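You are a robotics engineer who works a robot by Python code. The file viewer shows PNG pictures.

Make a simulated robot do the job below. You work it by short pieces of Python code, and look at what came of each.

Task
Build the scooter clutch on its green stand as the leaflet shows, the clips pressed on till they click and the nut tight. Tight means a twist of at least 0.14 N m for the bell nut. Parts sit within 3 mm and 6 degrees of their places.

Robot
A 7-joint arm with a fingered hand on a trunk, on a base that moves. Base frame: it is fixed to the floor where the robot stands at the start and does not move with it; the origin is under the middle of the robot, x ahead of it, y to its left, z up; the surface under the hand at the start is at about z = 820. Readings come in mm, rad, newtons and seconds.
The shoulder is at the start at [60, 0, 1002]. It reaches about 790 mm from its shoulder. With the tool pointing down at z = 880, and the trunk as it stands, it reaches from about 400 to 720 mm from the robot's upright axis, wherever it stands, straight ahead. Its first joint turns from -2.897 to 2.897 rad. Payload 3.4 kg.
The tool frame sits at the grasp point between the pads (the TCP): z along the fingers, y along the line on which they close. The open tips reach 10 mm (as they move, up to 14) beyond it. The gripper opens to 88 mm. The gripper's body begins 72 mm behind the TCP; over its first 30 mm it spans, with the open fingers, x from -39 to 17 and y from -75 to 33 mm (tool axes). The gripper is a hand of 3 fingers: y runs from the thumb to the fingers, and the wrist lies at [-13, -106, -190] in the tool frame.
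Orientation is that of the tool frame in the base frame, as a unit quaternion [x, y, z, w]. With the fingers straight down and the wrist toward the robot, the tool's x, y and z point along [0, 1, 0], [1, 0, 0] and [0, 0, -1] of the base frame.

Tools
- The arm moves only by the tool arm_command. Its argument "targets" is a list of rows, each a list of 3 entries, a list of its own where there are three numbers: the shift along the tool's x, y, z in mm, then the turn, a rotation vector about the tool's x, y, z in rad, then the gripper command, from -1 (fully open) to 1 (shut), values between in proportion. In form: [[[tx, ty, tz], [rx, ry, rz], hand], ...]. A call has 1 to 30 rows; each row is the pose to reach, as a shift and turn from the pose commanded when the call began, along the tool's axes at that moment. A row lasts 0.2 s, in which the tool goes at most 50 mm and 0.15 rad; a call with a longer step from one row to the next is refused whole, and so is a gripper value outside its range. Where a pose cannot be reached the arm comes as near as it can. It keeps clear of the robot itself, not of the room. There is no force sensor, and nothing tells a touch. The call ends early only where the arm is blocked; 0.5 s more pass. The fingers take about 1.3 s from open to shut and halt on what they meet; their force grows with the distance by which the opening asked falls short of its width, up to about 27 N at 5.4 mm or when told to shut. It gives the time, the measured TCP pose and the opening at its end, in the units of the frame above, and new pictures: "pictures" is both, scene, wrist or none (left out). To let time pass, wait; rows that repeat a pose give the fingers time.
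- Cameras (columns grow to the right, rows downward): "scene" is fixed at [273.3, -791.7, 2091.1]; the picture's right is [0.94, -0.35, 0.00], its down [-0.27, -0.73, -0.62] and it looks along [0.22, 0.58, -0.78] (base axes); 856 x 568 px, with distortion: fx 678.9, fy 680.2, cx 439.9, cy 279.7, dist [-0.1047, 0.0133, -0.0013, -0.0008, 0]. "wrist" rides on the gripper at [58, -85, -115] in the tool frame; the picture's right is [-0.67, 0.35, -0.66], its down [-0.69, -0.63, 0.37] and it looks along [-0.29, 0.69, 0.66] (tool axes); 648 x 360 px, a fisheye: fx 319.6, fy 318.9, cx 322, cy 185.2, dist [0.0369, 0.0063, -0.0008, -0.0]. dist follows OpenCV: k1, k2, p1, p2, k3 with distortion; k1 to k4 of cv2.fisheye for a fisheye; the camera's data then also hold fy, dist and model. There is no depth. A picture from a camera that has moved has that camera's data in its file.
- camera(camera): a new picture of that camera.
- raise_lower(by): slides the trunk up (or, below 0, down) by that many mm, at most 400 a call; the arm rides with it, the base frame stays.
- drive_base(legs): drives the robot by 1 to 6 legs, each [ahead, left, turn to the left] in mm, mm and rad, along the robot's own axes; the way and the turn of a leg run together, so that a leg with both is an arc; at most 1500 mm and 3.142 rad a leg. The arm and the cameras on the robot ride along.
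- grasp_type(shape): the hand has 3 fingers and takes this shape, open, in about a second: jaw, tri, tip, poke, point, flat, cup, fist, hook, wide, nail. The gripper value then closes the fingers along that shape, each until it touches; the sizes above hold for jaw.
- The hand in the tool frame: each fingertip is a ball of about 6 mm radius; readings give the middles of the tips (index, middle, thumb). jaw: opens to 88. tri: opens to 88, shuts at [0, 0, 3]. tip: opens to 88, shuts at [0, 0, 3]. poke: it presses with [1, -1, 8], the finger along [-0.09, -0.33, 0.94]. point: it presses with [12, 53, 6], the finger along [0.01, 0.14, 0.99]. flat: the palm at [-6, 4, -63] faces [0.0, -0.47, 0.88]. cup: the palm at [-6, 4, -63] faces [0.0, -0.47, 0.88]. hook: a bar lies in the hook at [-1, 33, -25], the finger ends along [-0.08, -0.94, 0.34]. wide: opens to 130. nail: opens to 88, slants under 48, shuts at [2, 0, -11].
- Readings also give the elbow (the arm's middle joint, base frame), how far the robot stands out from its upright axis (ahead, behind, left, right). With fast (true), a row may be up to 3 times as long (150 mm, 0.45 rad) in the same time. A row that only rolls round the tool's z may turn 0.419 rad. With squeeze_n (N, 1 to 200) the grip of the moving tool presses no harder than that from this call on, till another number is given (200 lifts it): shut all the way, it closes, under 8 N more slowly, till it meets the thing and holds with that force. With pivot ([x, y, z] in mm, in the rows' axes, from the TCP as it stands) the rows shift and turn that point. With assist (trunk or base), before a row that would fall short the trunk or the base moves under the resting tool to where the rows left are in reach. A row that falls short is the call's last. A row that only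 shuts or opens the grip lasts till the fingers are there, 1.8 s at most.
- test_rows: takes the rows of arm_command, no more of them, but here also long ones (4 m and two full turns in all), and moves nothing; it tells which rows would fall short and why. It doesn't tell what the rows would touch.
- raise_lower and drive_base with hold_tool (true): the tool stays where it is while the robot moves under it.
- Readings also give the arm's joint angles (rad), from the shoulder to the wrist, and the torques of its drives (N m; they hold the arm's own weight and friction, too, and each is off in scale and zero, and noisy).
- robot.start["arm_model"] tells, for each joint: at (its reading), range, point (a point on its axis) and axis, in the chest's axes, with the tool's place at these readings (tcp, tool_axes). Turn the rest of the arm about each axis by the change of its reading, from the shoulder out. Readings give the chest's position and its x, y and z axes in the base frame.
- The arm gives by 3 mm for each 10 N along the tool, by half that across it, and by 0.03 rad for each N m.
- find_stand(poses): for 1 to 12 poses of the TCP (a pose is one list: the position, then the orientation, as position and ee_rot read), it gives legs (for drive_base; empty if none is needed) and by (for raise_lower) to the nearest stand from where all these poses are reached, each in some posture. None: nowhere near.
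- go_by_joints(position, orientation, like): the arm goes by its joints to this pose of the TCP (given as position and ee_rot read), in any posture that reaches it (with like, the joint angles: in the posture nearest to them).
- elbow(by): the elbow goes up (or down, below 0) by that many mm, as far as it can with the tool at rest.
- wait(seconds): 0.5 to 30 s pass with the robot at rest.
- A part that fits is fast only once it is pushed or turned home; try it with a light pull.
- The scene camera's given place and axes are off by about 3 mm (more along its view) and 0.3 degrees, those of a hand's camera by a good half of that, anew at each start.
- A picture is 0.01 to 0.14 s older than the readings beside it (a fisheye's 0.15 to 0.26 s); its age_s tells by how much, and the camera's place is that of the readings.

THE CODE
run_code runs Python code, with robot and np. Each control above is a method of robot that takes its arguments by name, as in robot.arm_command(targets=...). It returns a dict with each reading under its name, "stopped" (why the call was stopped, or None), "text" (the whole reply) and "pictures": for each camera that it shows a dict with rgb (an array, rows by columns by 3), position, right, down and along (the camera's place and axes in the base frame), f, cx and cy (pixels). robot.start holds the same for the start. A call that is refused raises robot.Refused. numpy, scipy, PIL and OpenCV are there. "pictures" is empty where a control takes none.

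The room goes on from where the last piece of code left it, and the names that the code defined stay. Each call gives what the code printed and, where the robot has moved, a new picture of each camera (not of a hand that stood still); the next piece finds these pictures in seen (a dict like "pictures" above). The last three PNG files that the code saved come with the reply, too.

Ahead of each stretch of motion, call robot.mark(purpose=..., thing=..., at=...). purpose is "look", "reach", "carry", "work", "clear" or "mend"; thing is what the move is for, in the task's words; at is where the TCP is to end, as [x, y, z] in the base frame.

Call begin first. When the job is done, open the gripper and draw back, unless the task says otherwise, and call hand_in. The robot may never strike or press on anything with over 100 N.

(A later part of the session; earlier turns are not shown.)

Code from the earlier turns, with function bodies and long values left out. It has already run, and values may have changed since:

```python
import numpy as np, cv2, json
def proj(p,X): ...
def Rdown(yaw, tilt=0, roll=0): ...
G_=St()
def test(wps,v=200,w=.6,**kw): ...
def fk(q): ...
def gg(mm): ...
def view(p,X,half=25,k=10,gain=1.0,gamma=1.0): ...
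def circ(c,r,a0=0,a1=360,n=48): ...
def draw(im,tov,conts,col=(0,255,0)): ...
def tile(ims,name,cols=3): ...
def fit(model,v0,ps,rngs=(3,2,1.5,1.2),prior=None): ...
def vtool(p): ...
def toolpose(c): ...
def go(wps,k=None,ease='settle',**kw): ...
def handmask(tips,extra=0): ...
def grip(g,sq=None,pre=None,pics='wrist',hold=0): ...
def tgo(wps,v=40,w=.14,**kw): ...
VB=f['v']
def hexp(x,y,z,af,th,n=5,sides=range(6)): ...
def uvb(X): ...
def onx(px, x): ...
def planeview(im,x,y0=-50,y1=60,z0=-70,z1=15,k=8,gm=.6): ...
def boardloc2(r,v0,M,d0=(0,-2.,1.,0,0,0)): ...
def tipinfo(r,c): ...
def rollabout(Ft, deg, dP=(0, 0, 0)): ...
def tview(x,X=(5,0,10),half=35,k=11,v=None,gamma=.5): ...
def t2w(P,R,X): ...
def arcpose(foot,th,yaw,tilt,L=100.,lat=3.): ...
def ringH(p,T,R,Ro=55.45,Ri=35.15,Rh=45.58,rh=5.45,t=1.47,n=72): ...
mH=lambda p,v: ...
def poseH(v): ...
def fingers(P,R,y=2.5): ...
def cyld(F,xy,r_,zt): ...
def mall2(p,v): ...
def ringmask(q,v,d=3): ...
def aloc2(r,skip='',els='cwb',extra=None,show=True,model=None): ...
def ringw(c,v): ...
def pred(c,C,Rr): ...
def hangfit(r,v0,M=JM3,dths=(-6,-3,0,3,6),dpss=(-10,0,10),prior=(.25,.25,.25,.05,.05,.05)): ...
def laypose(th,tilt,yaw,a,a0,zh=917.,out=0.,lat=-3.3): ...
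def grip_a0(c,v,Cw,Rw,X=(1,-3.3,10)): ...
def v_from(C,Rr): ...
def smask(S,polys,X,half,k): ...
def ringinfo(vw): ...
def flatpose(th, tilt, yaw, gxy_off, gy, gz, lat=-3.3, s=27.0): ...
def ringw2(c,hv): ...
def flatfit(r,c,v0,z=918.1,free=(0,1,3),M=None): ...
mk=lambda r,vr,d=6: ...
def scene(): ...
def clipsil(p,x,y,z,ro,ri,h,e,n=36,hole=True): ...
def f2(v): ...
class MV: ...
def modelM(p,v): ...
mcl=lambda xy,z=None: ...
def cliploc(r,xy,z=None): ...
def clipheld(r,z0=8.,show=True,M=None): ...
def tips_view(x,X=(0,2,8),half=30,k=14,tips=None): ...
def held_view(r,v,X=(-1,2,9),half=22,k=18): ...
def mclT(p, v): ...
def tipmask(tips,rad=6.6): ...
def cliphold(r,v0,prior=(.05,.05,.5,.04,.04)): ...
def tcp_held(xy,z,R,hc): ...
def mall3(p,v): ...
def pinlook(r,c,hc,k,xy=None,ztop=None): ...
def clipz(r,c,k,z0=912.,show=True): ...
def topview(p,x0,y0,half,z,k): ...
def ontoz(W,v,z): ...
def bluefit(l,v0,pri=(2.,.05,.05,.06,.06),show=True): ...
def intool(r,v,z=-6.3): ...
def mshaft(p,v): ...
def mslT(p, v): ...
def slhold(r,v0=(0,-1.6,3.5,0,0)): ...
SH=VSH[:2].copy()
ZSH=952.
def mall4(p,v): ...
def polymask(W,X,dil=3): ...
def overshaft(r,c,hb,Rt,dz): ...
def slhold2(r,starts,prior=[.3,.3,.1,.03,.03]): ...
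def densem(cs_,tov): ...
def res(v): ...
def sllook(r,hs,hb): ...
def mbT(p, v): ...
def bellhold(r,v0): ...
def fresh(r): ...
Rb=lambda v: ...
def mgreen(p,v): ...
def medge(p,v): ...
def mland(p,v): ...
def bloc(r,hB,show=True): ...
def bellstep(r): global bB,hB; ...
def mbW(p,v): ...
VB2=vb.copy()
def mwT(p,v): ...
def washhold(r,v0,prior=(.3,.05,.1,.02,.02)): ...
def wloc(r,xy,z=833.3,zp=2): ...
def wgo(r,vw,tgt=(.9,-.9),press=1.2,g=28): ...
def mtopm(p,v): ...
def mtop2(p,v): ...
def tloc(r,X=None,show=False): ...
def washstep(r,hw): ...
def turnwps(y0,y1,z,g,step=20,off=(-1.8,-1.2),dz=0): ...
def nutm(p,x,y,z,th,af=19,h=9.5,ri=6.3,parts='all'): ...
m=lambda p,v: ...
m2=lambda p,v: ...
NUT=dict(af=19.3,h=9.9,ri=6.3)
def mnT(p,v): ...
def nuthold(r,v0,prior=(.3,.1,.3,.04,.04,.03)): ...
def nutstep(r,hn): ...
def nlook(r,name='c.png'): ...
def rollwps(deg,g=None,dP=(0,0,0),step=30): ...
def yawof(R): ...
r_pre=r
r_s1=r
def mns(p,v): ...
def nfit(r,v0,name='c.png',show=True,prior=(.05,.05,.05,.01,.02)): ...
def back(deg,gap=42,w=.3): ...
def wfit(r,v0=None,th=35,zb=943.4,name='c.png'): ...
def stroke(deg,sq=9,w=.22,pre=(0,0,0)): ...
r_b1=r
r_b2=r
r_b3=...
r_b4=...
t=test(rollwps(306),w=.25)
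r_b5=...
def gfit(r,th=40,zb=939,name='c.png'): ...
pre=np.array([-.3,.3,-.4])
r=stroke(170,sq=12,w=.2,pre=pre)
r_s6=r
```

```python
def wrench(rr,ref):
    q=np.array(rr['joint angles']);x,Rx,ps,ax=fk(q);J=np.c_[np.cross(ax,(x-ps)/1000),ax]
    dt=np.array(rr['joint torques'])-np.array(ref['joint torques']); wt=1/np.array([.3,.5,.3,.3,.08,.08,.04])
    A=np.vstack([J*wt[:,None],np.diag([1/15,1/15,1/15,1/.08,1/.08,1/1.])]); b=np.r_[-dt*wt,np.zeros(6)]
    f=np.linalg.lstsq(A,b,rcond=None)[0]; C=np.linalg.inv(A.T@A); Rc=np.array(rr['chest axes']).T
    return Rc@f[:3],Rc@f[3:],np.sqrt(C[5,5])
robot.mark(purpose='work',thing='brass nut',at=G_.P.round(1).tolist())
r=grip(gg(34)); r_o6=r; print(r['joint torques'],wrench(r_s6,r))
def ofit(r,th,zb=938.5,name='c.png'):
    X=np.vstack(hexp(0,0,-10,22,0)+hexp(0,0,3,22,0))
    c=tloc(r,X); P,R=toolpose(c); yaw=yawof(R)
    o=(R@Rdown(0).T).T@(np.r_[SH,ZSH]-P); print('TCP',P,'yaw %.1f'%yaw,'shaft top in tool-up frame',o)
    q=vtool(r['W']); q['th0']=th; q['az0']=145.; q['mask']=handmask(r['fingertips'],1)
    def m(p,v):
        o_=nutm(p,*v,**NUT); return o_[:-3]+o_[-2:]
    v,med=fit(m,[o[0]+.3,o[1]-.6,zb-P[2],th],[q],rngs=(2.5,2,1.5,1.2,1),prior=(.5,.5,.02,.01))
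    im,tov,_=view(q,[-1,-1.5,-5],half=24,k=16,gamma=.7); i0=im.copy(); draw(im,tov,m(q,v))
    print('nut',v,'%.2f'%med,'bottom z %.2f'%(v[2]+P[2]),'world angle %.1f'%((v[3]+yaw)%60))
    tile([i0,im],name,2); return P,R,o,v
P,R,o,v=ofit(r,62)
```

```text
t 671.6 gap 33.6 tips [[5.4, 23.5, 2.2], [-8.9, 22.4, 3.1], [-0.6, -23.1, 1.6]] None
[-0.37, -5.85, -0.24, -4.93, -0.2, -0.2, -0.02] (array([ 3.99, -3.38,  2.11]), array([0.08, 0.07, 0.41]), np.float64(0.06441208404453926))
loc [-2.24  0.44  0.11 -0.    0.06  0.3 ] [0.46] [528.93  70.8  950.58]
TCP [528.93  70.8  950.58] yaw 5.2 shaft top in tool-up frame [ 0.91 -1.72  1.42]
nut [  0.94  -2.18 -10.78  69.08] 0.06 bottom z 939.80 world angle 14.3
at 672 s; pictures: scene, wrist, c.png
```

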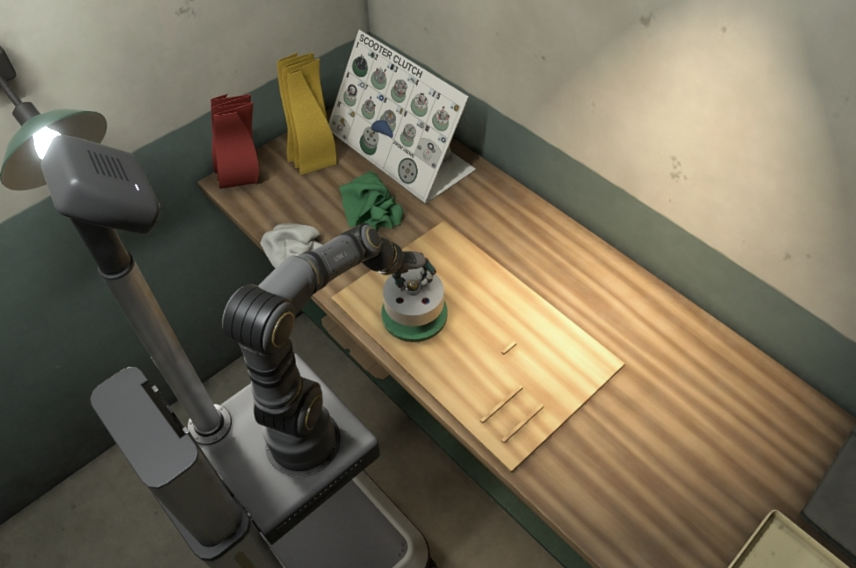

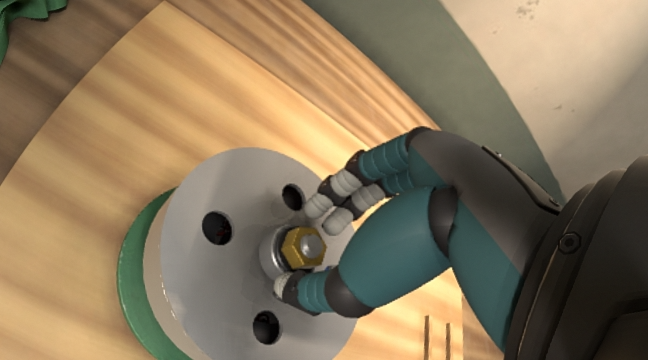

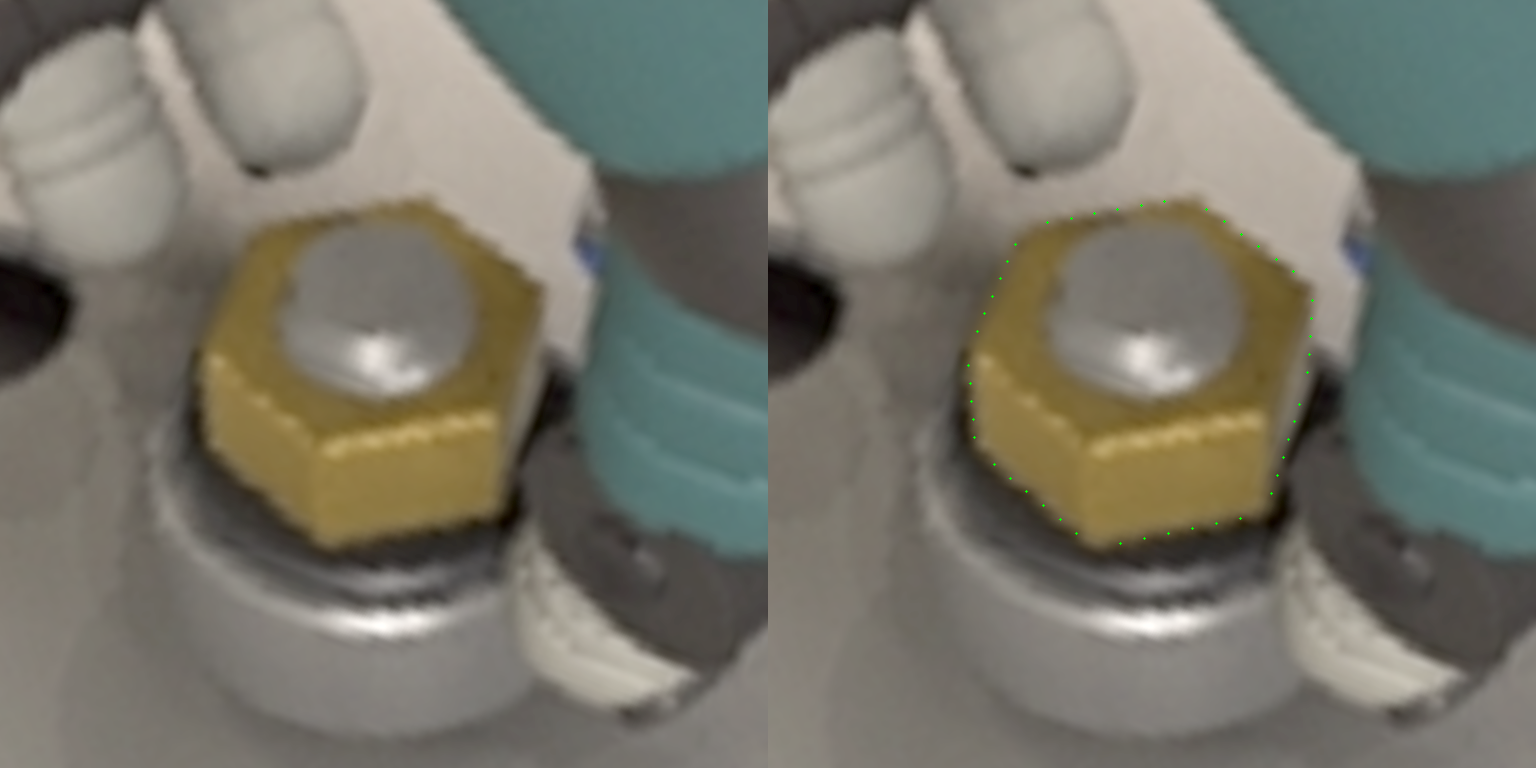

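```python
dP=np.array([.8,-1.3,-1.7])
robot.mark(purpose='work',thing='brass nut',at=(G_.P+dP).round(1).tolist())
r=tgo(rollwps(-36,dP=dP),w=.14,k=0); r_o7=r
P,R,o,v=ofit(r,33,zb=939)
```

```text
t 673.3 aim [531.79  69.63 948.39] est-aim [ 0.37 -0.83  0.63] rerr [-0.08  0.29  0.09] gap 33.8 None
   tips [[5.4, 23.5, 2.2], [-8.9, 22.4, 3.1], [-0.6, -23.1, 1.6]] q [-0.744, -0.18, -0.567, 2.246, 0.019, 0.414, -0.182] tau [-0.73, -3.66, 0.24, -5.18, 0.12, -0.34, -0.03]
loc [-1.91  0.43  0.04 -0.04  0.07  0.26] [0.3] [530.05  69.62 948.93]
TCP [530.05  69.62 948.93] yaw 41.2 shaft top in tool-up frame [-0.36 -0.29  3.07]
nut [-0.18 -0.72 -8.99 31.54] 0.02 bottom z 939.94 world angle 12.7
at 673 s; pictures: scene, wrist, c.png
```

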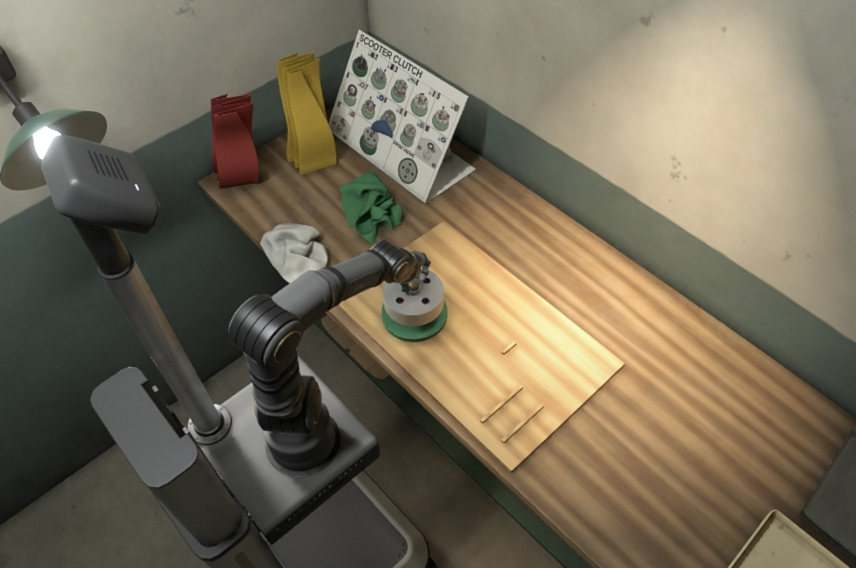

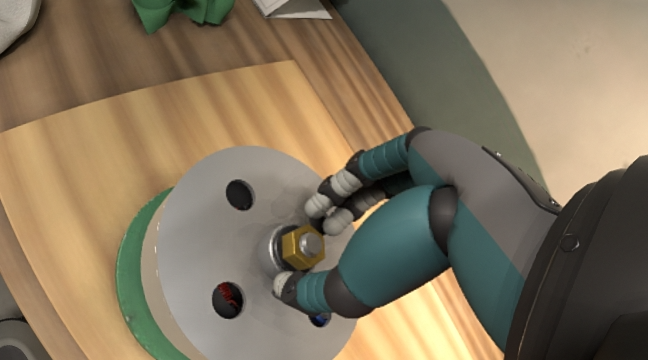

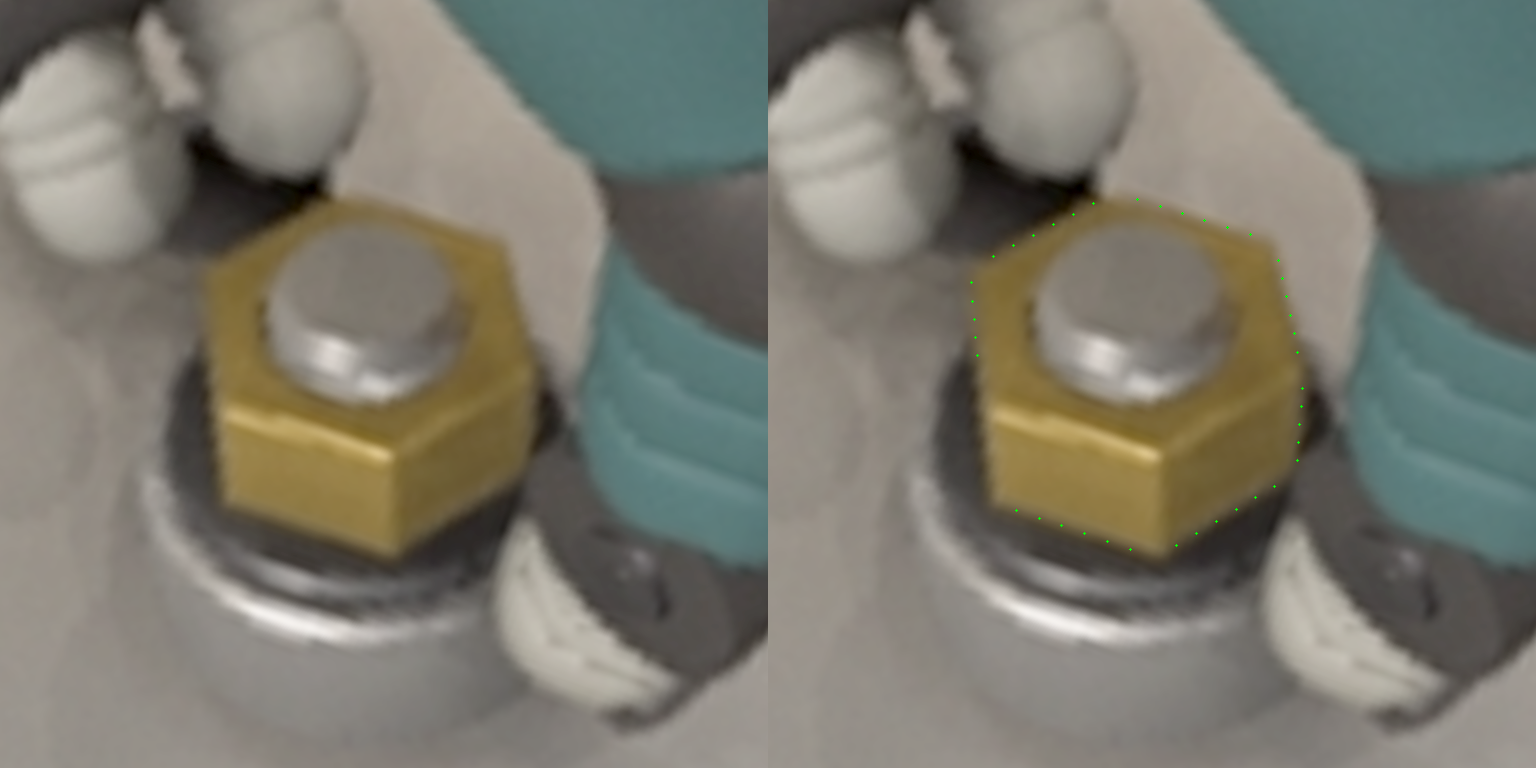

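```python
robot.mark(purpose='work',thing='brass nut',at=G_.P.round(1).tolist())
r=stroke(25,sq=200,w=.09); r_s7=r; P,R,o,v=gfit(r,th=52,zb=939.8); print(wrench(r,r_o7))
```

```text
t 676.6 yaw 15.9 est-aim [-0.02 -0.3   0.11] gap 8.6 [[7.4, 10.1, 2.4], [-8.6, 12.2, 3.7], [-5.2, -13.3, 2.0]] None q [-0.45, -0.152, -0.14, 2.248, -0.572, 0.511, 0.85] tau [0.21, -5.24, -1.34, -3.69, -0.12, 0.18, -0.06]
loc [-1.84  0.33  0.29  0.    0.04  0.27] [0.41] [530.01  70.13 948.72]
TCP [530.01  70.13 948.72] yaw 16.3 shaft top in tool-up frame [-0.29 -0.92  3.28]
nut [-0.13 -1.83 -9.55 58.42] 0.25 bottom z 939.17 world angle 14.7
(array([ 0.04,  3.51, -0.02]), array([-0.07,  0.03,  0.04]), np.float64(0.06703676322931643))
at 677 s; pictures: scene, wrist, c.png
```

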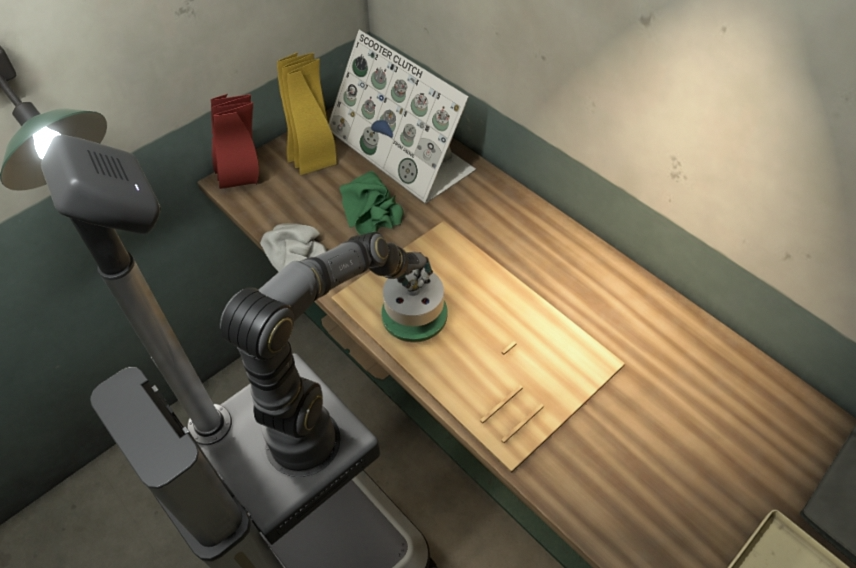

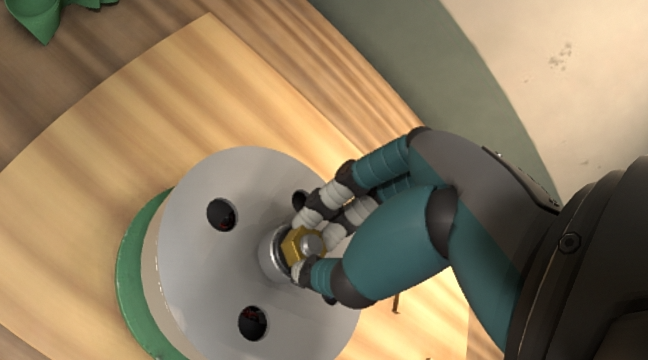

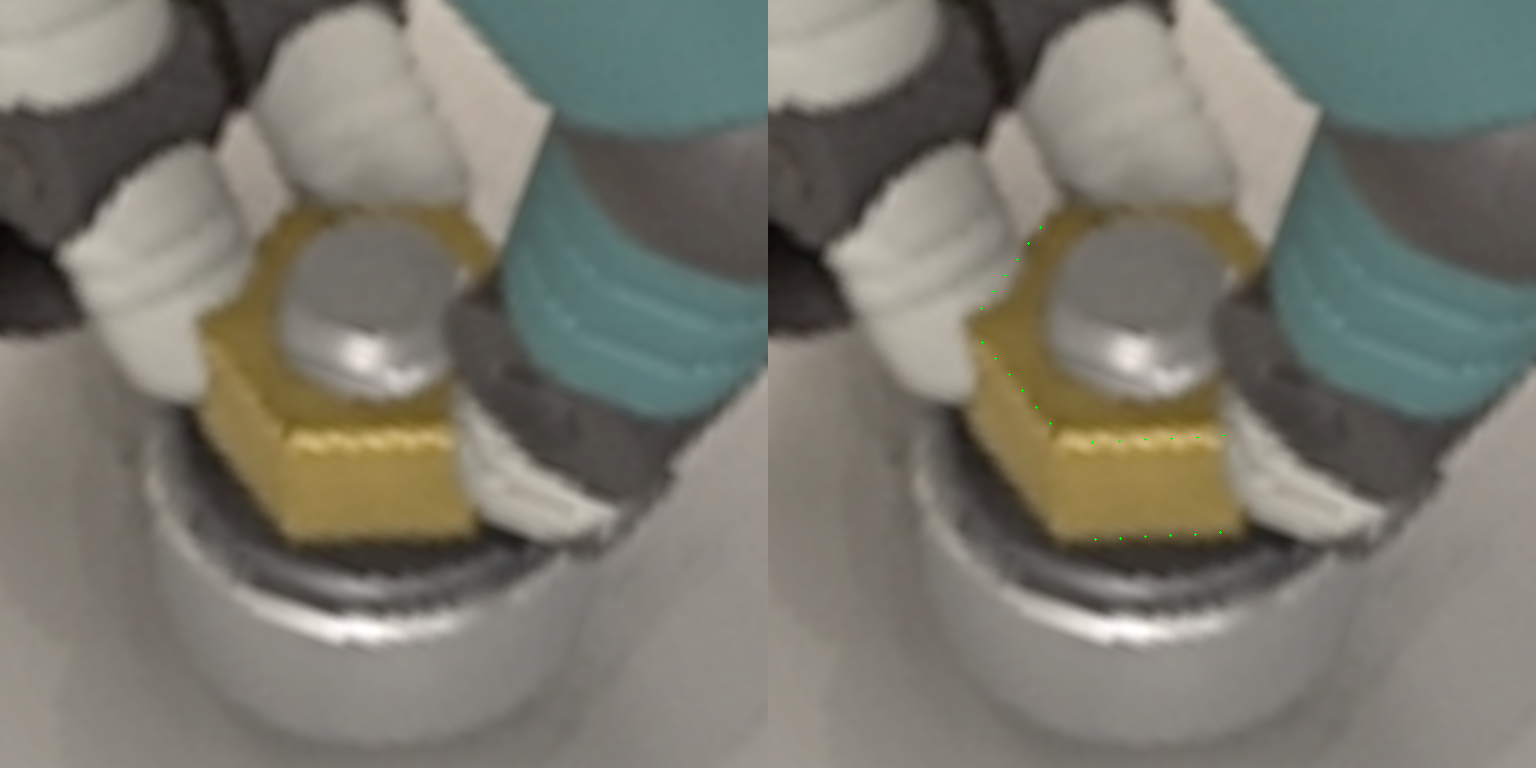

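```python
robot.mark(purpose='work',thing='brass nut',at=G_.P.round(1).tolist())
r=go(rollwps(20,1),w=.08,k=0); r_s8=r; P,R,o,v=gfit(r,th=76,zb=939.5); print(wrench(r,r_o6))
```

```text
t 678.4 aim [531.79  69.63 948.39] est-aim [ 0.07 -2.01  0.3 ] rerr [ 0.24 -0.14  0.48] gap 8.1 None
   tips [[7.4, 10.1, 2.4], [-8.7, 10.1, 3.3], [-3.3, -12.6, 2.4]] q [-0.424, -0.089, -0.016, 2.187, -0.749, 0.738, 1.358] tau [-0.87, -5.89, 0.68, -4.2, 0.23, -0.11, 0.34]
loc [-1.14  0.68  0.11 -0.01  0.03 -0.01] [0.23] [530.64  68.27 948.77]
TCP [530.64  68.27 948.77] yaw -3.6 shaft top in tool-up frame [-0.7   0.87  3.23]
nut [-0.91  0.6  -8.5  68.37] 0.24 bottom z 940.26 world angle 4.7
(array([ 2.17, -1.36,  0.57]), array([0.02, 0.05, 0.42]), np.float64(0.06368188727592397))
at 678 s; pictures: scene, wrist, c.png
```

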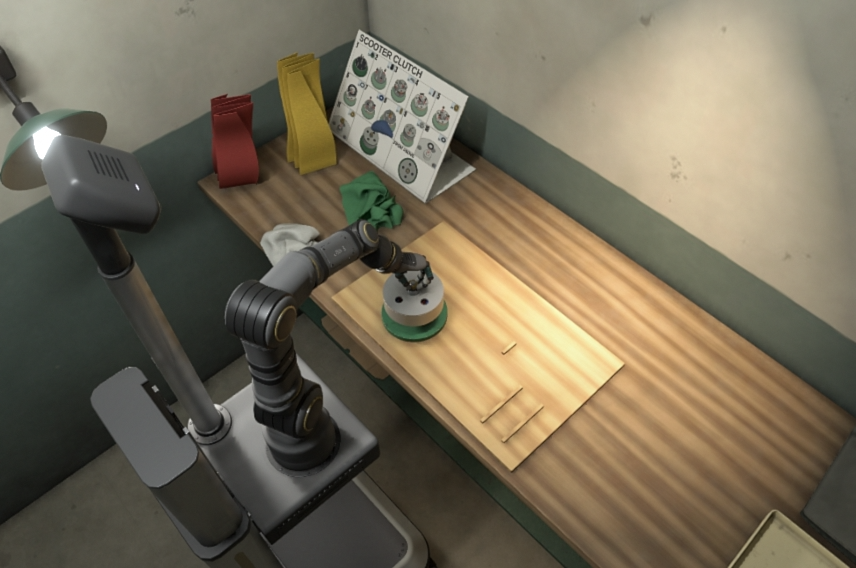

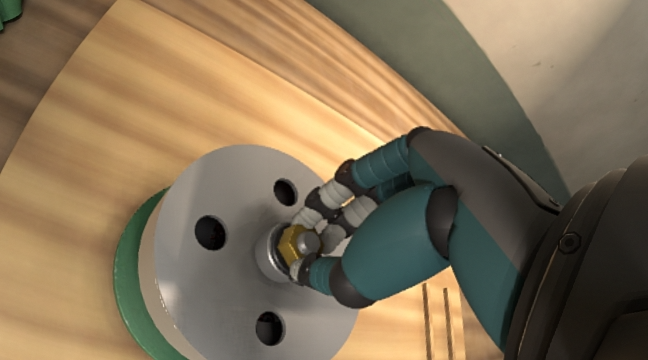

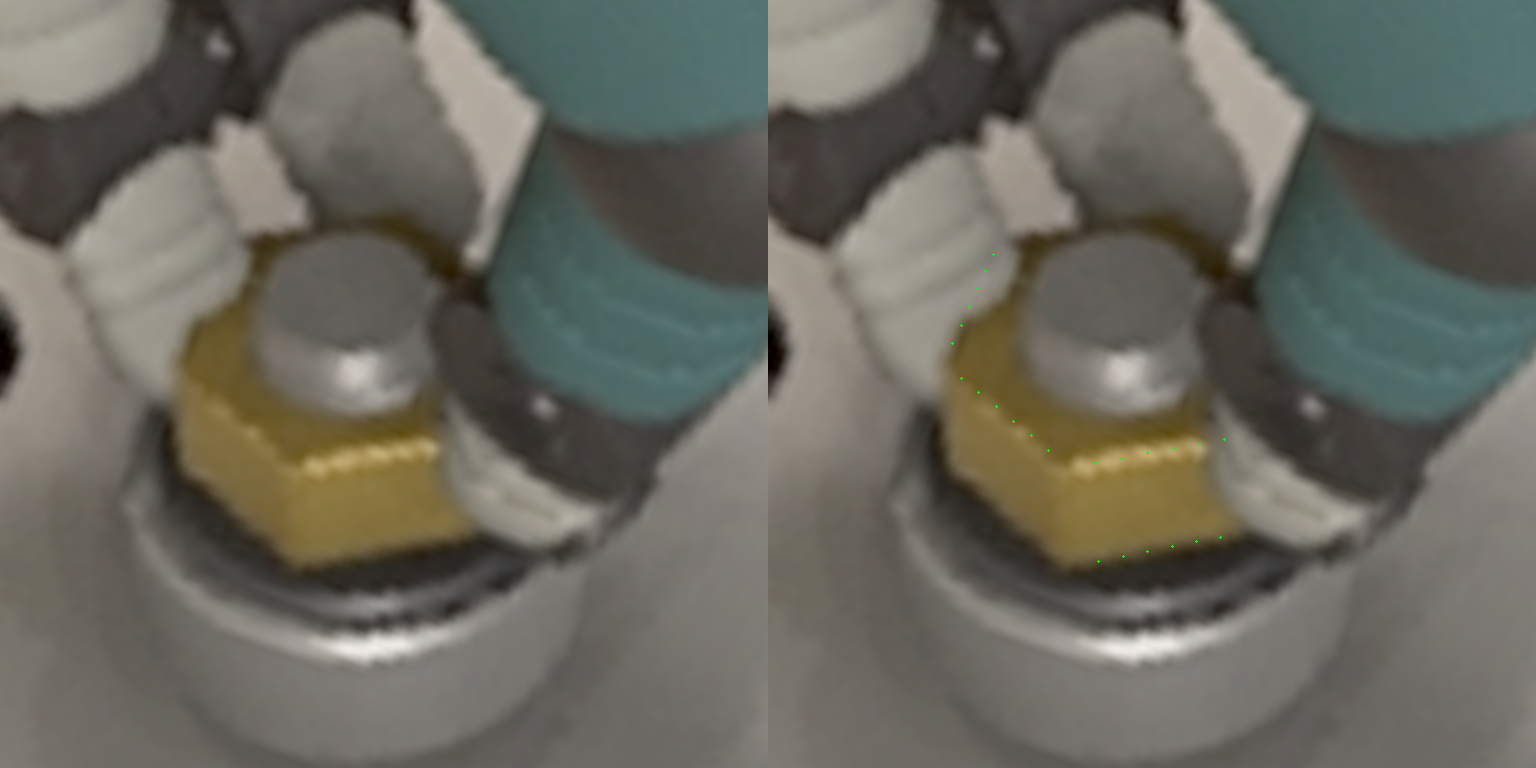

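```python
def topview(c,z,half=90,k=4,gamma=.7):
    g=(np.arange(int(2*half*k))+.5)/k-half; xs,ys=np.meshgrid(g,-g)
    X=np.c_[SH[0]+xs.ravel(),SH[1]+ys.ravel(),np.full(xs.size,z)]
    uv=proj(c,X).reshape(xs.shape+(2,)).astype(np.float32)
    im=cv2.remap(np.ascontiguousarray(c['rgb']),uv[...,0],uv[...,1],cv2.INTER_CUBIC); return ((im/255.)**gamma*255).astype(np.uint8)
X=np.vstack(hexp(0,0,-10,22,0)+hexp(0,0,3,22,0))
ims=[];cs=[]
for rr in (r_pre,r_o6,r_s7,r_s8):
    c=tloc(rr,X); cs.append(c); im=topview(c,924.6,half=75,k=5)
    for a in range(4):
        rh=VB[7] if VB[7]>20 else VB[6]
        t=np.radians(25.7+90*a); cv2.circle(im,(int((75+rh*np.cos(t))*5),int((75-rh*np.sin(t))*5)),3,(0,255,0),-1)
    ims.append(im)
print(VB)
tile(ims,'a.png',2)
ims=[cv2.resize(rr['pictures']['scene']['rgb'][255:350,365:465],None,fx=7,fy=7,interpolation=cv2.INTER_CUBIC) for rr in (r_s1,r_o6,r_s7,r_s8)]
tile(ims,'b.png',2)
```

```text
loc [-0.2   1.33 -0.95  0.02  0.06  0.17] [0.27] [529.57  69.42 953.57]
loc [-2.24  0.44  0.11 -0.    0.06  0.3 ] [0.46] [528.93  70.8  950.58]
loc [-1.84  0.33  0.29  0.    0.04  0.27] [0.41] [530.01  70.13 948.72]
loc [-1.14  0.68  0.11 -0.01  0.03 -0.01] [0.23] [530.64  68.27 948.77]
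[754.36 -17.54 873.4   66.11  12.22  14.61   6.16  39.12  22.6    8.45]
Traceback (most recent call last):
  File "code449", line 16, in <module>
    ims=[cv2.resize(rr['pictures']['scene']['rgb'][255:350,365:465],None,fx=7,fy=7,interpolation=cv2.INTER_CUBIC) for rr in (r_s1,r_o6,r_s7,r_s8)]
                    ~~~~~~~~~~~~~~^^^^^^^^^
KeyError: 'scene'
at 678 s; pictures: a.png
```

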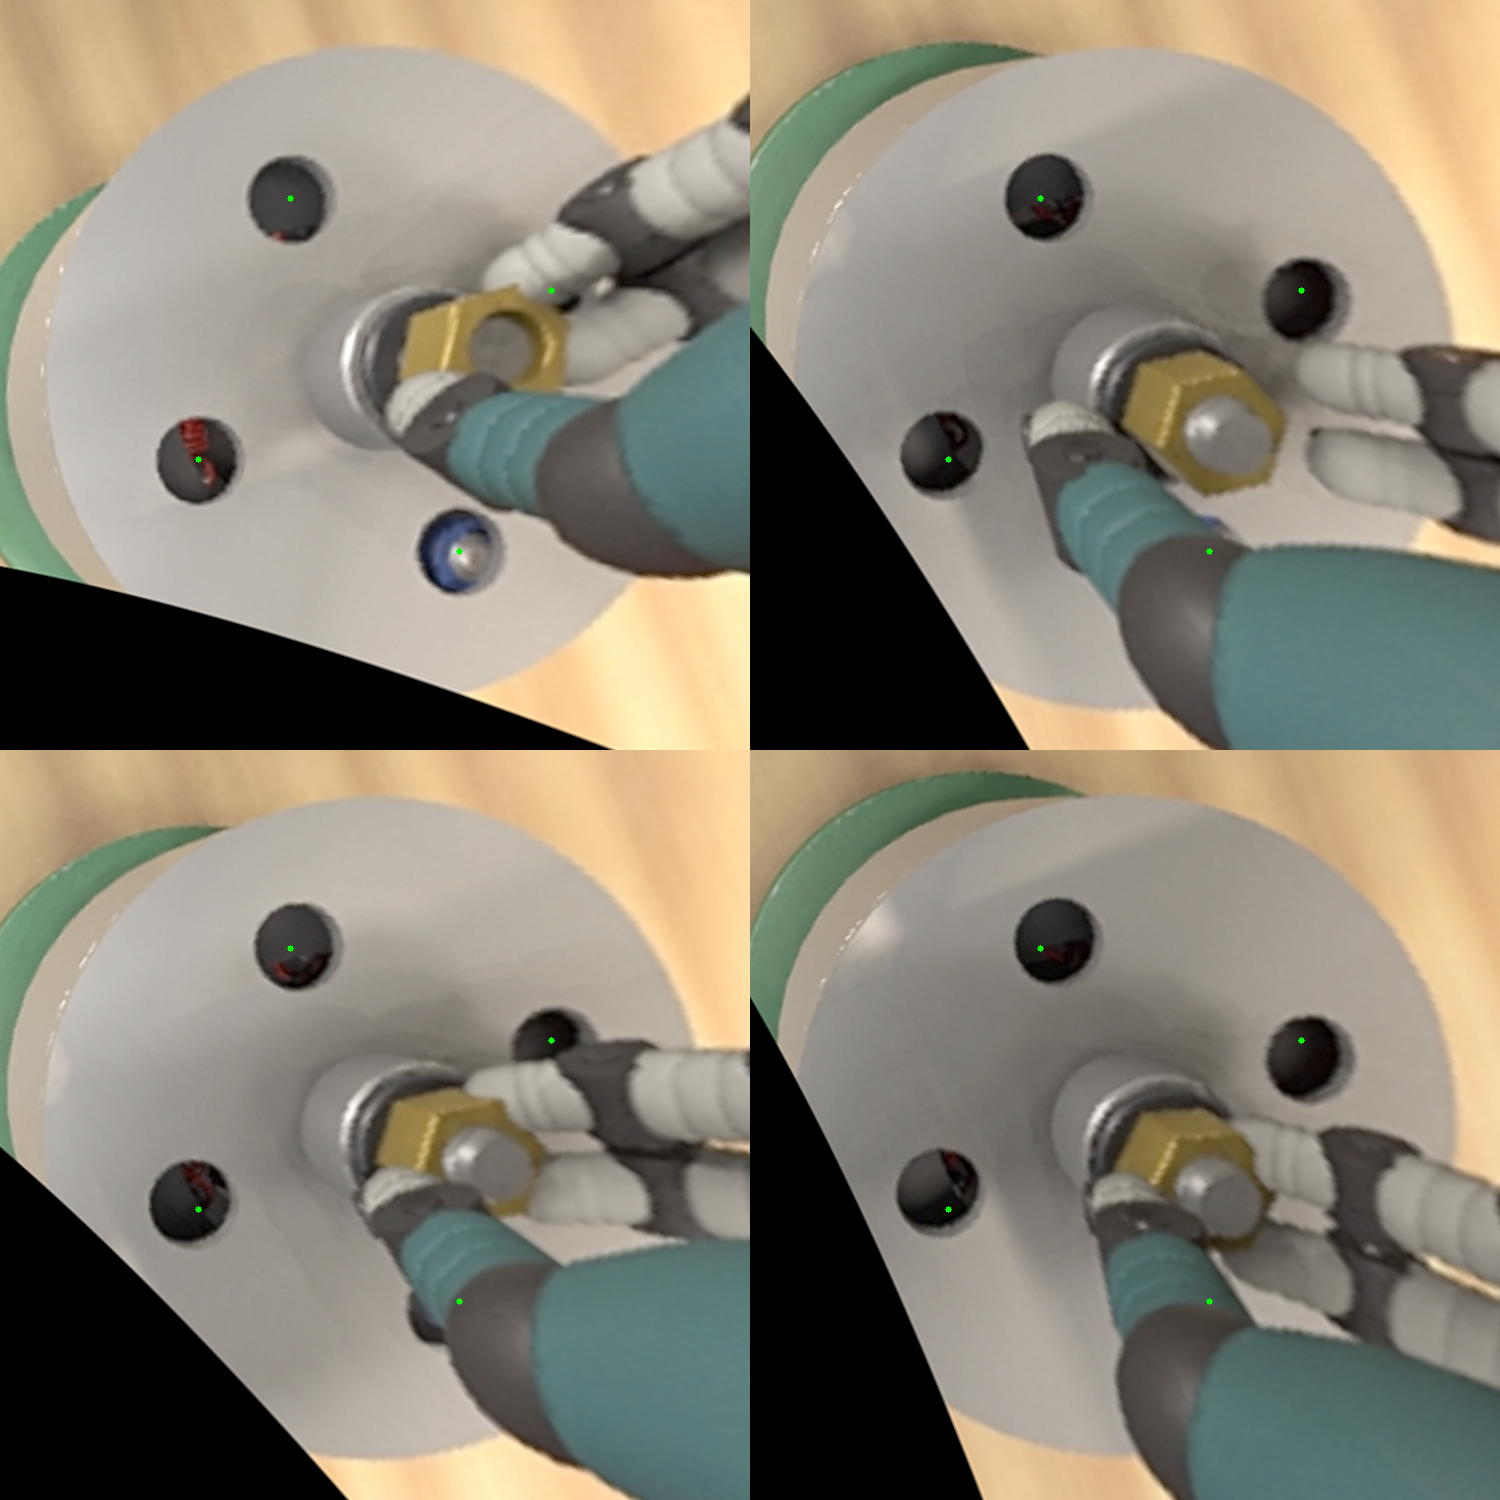

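```python
robot.mark(purpose='clear',thing='brass nut',at=G_.P.round(1).tolist())
r=grip(gg(50),pics='both'); r_o8=r; print(r['joint torques'],wrench(r_s8,r))
P,R,o,v=ofit(r,68,zb=939.5)
```

```text
t 680.3 gap 51.0 tips [[5.4, 31.9, 2.9], [-8.4, 31.0, 3.1], [0.2, -33.1, 3.3]] None
[-0.35, -5.98, -0.33, -4.9, -0.22, -0.15, -0.06] (array([ 1.95, -1.73,  0.85]), array([0.02, 0.06, 0.46]), np.float64(0.06368188727592397))
loc [-2.16  0.47 -1.26  0.01  0.1   0.01] [0.26] [529.72  68.82 948.1 ]
TCP [529.72  68.82 948.1 ] yaw -4.0 shaft top in tool-up frame [0.22 0.38 3.9 ]
nut [ 0.85  0.44 -8.87 60.77] 0.10 bottom z 939.23 world angle 56.7
at 680 s; pictures: scene, wrist, c.png
```

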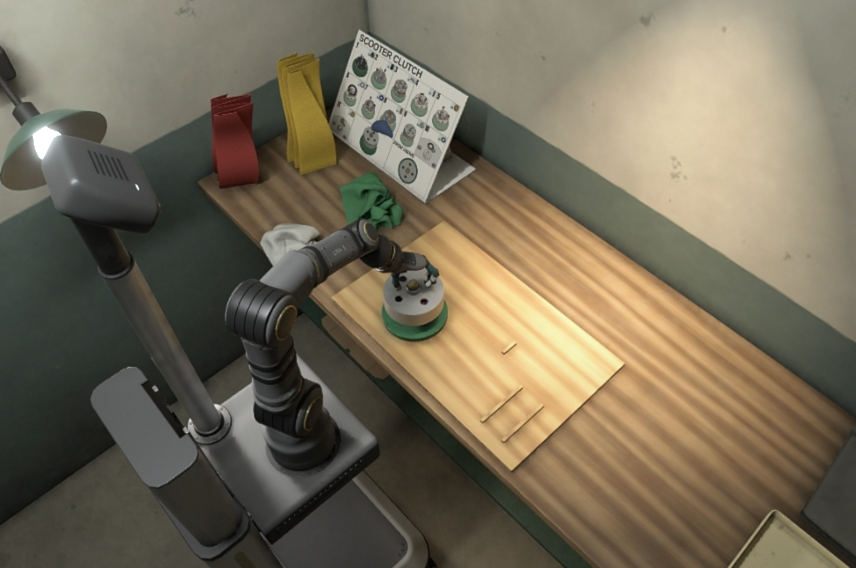

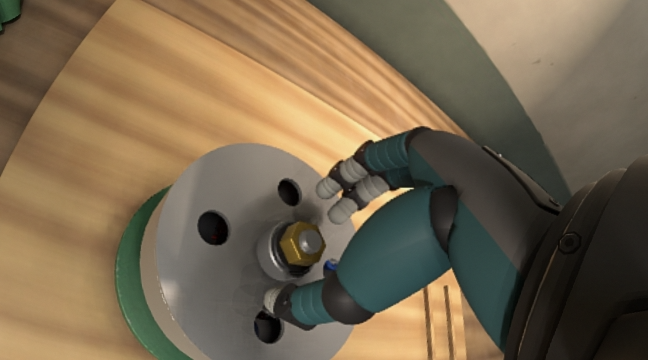

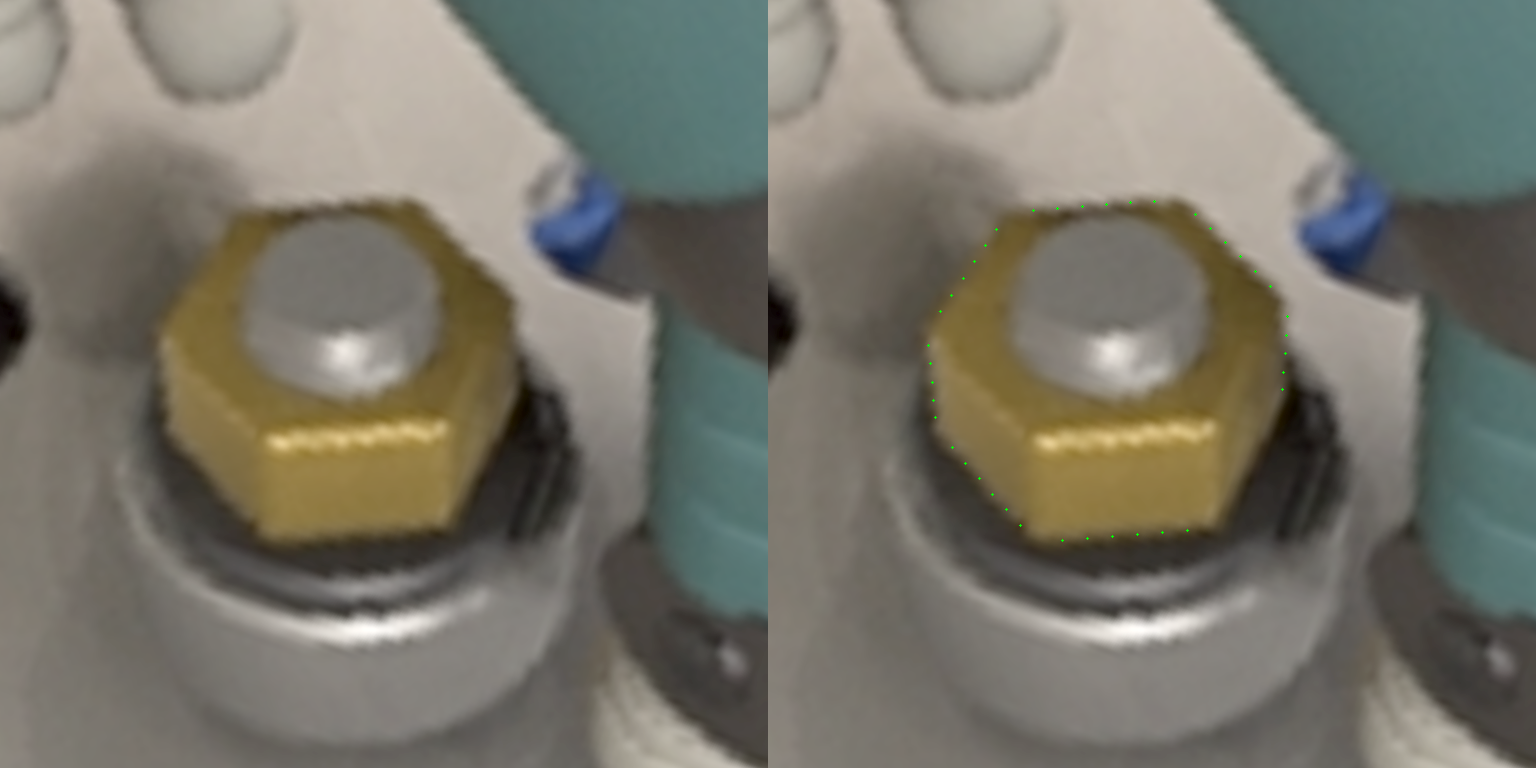

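```python
def bellang(r,a0):
    X=np.vstack(hexp(0,0,-10,22,0)+hexp(0,0,3,22,0))
    for it in range(3):
        VB2[5]=a0
        c=tloc(r,X); c['mask']=handmask(r['fingertips'],4)|polymask(vtool(r['W']),X,4)
        def m(p,v): return [circ((VB2[0]+39.12*np.cos(np.radians(v[0]+90*k)),VB2[1]+39.12*np.sin(np.radians(v[0]+90*k)),924.6),8.45,0,345,24) for k in range(4)]
        v,med=fit(m,[a0],[c],rngs=(4,3,2,1.5),prior=[.001]); a0=v[0]
    print('bell angle %.1f'%a0,med); return a0,c
VB2_0=np.array(VB2).copy()
res={}
for n,rr,a0 in (('b5',r_b5,25.7),('o6',r_o6,23.2),('o7',r_o7,23.2),('s8',r_s8,20),('o8',r_o8,15)):
    res[n]=bellang(rr,a0)
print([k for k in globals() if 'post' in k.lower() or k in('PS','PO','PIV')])
ims=[topview(res[n][1],845,half=110,k=3.4,gamma=.9) for n in ('o6','o8')]
ims+=[cv2.resize(rr['pictures']['scene']['rgb'][255:350,365:460],(748,748),interpolation=cv2.INTER_CUBIC) for rr in (r_o7,r_o8)]
tile(ims,'a.png',2)
```

```text
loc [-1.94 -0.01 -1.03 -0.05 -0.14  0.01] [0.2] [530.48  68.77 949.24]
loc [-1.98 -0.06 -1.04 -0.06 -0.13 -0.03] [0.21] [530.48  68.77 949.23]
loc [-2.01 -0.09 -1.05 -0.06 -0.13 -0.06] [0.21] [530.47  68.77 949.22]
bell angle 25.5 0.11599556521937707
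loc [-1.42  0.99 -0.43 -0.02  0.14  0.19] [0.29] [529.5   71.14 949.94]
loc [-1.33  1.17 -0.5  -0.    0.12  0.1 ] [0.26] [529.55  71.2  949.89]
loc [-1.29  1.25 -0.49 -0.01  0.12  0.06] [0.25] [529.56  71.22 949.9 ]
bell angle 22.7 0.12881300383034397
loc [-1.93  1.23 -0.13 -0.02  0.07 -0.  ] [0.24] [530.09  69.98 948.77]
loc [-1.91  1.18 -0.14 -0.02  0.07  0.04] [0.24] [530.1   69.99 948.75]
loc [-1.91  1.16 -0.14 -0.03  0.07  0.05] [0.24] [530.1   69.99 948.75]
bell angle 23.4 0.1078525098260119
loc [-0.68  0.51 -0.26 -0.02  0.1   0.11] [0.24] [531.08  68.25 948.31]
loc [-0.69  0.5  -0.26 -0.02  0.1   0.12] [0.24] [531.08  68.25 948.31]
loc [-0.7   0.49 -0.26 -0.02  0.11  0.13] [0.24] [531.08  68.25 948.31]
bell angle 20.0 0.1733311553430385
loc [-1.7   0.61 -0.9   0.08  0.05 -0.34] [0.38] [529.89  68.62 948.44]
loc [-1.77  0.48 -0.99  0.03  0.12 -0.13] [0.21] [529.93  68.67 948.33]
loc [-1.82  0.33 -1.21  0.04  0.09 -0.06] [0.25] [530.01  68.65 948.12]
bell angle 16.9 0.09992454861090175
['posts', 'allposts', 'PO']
at 680 s; pictures: a.png
```

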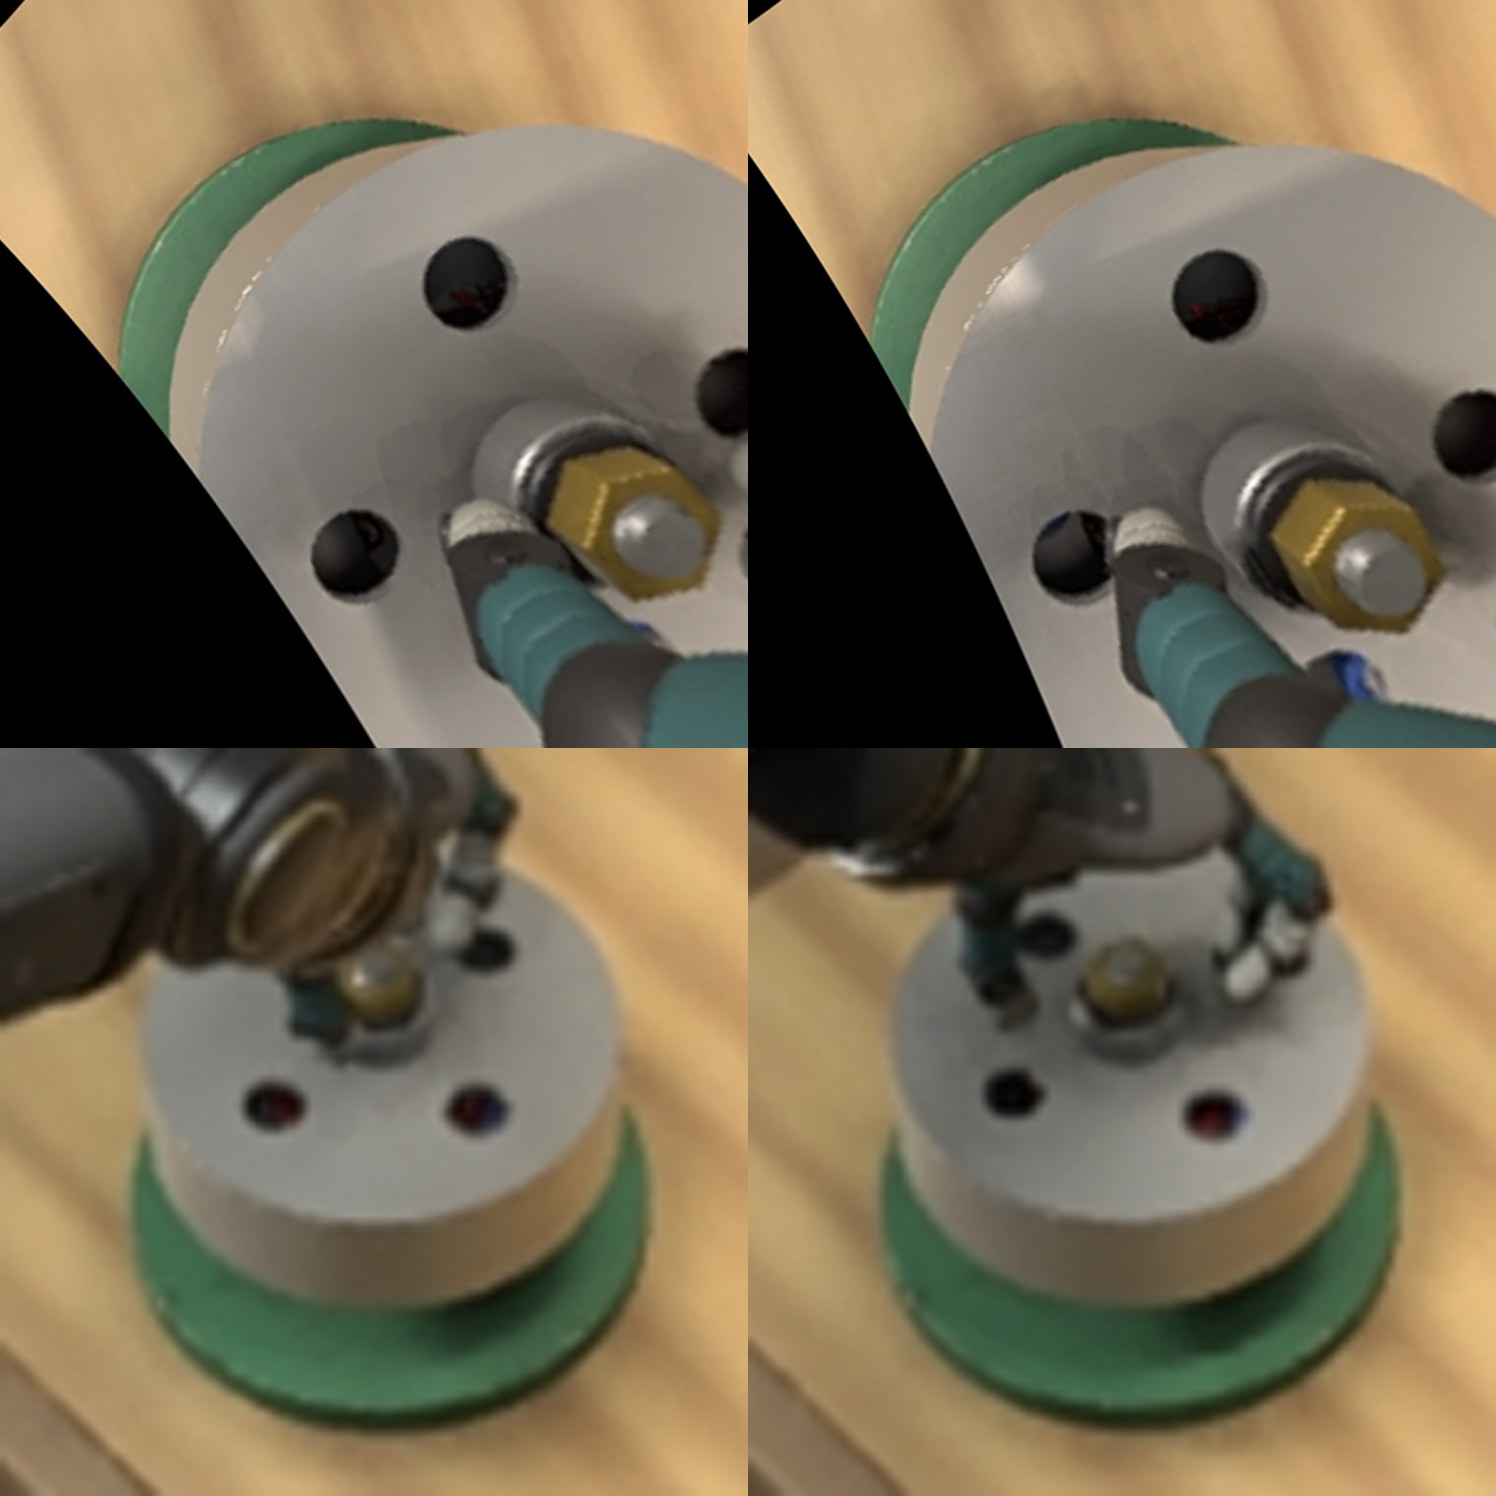

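```python
VB2[5]=16.9
Pe=G_.P+[-25,-10,130]
robot.mark(purpose='clear',thing='brass nut',at=Pe.round(1).tolist())
r=tgo([(G_.P+[0,0,35],G_.R,gg(62),18),(Pe,G_.R,-1,32)],v=32,k=0); r_end=r
c=r['W']
im,tov,_=view(c,np.r_[SH,905],half=100,k=3.8,gamma=.8); im2,tov2,_=view(c,np.r_[SH,940],half=28,k=13.58,gamma=.8)
tile([im,cv2.resize(im2,im.shape[:2][::-1])],'c.png',2)
```

```text
t 682.8 aim [ 506.79   59.63 1078.39] est-aim [ 0.34 -2.71 -0.43] rerr [0.17 0.1  0.15] gap 88.0 None
   tips [[6.3, 49.0, 2.1], [-8.7, 49.4, 3.4], [0.4, -49.6, 0.9]] q [-0.524, -0.279, -0.063, 1.939, -0.576, 1.126, 1.084] tau [-0.15, -3.75, -0.31, -4.89, -0.31, -0.28, -0.03]
at 683 s; pictures: scene, wrist, c.png
```

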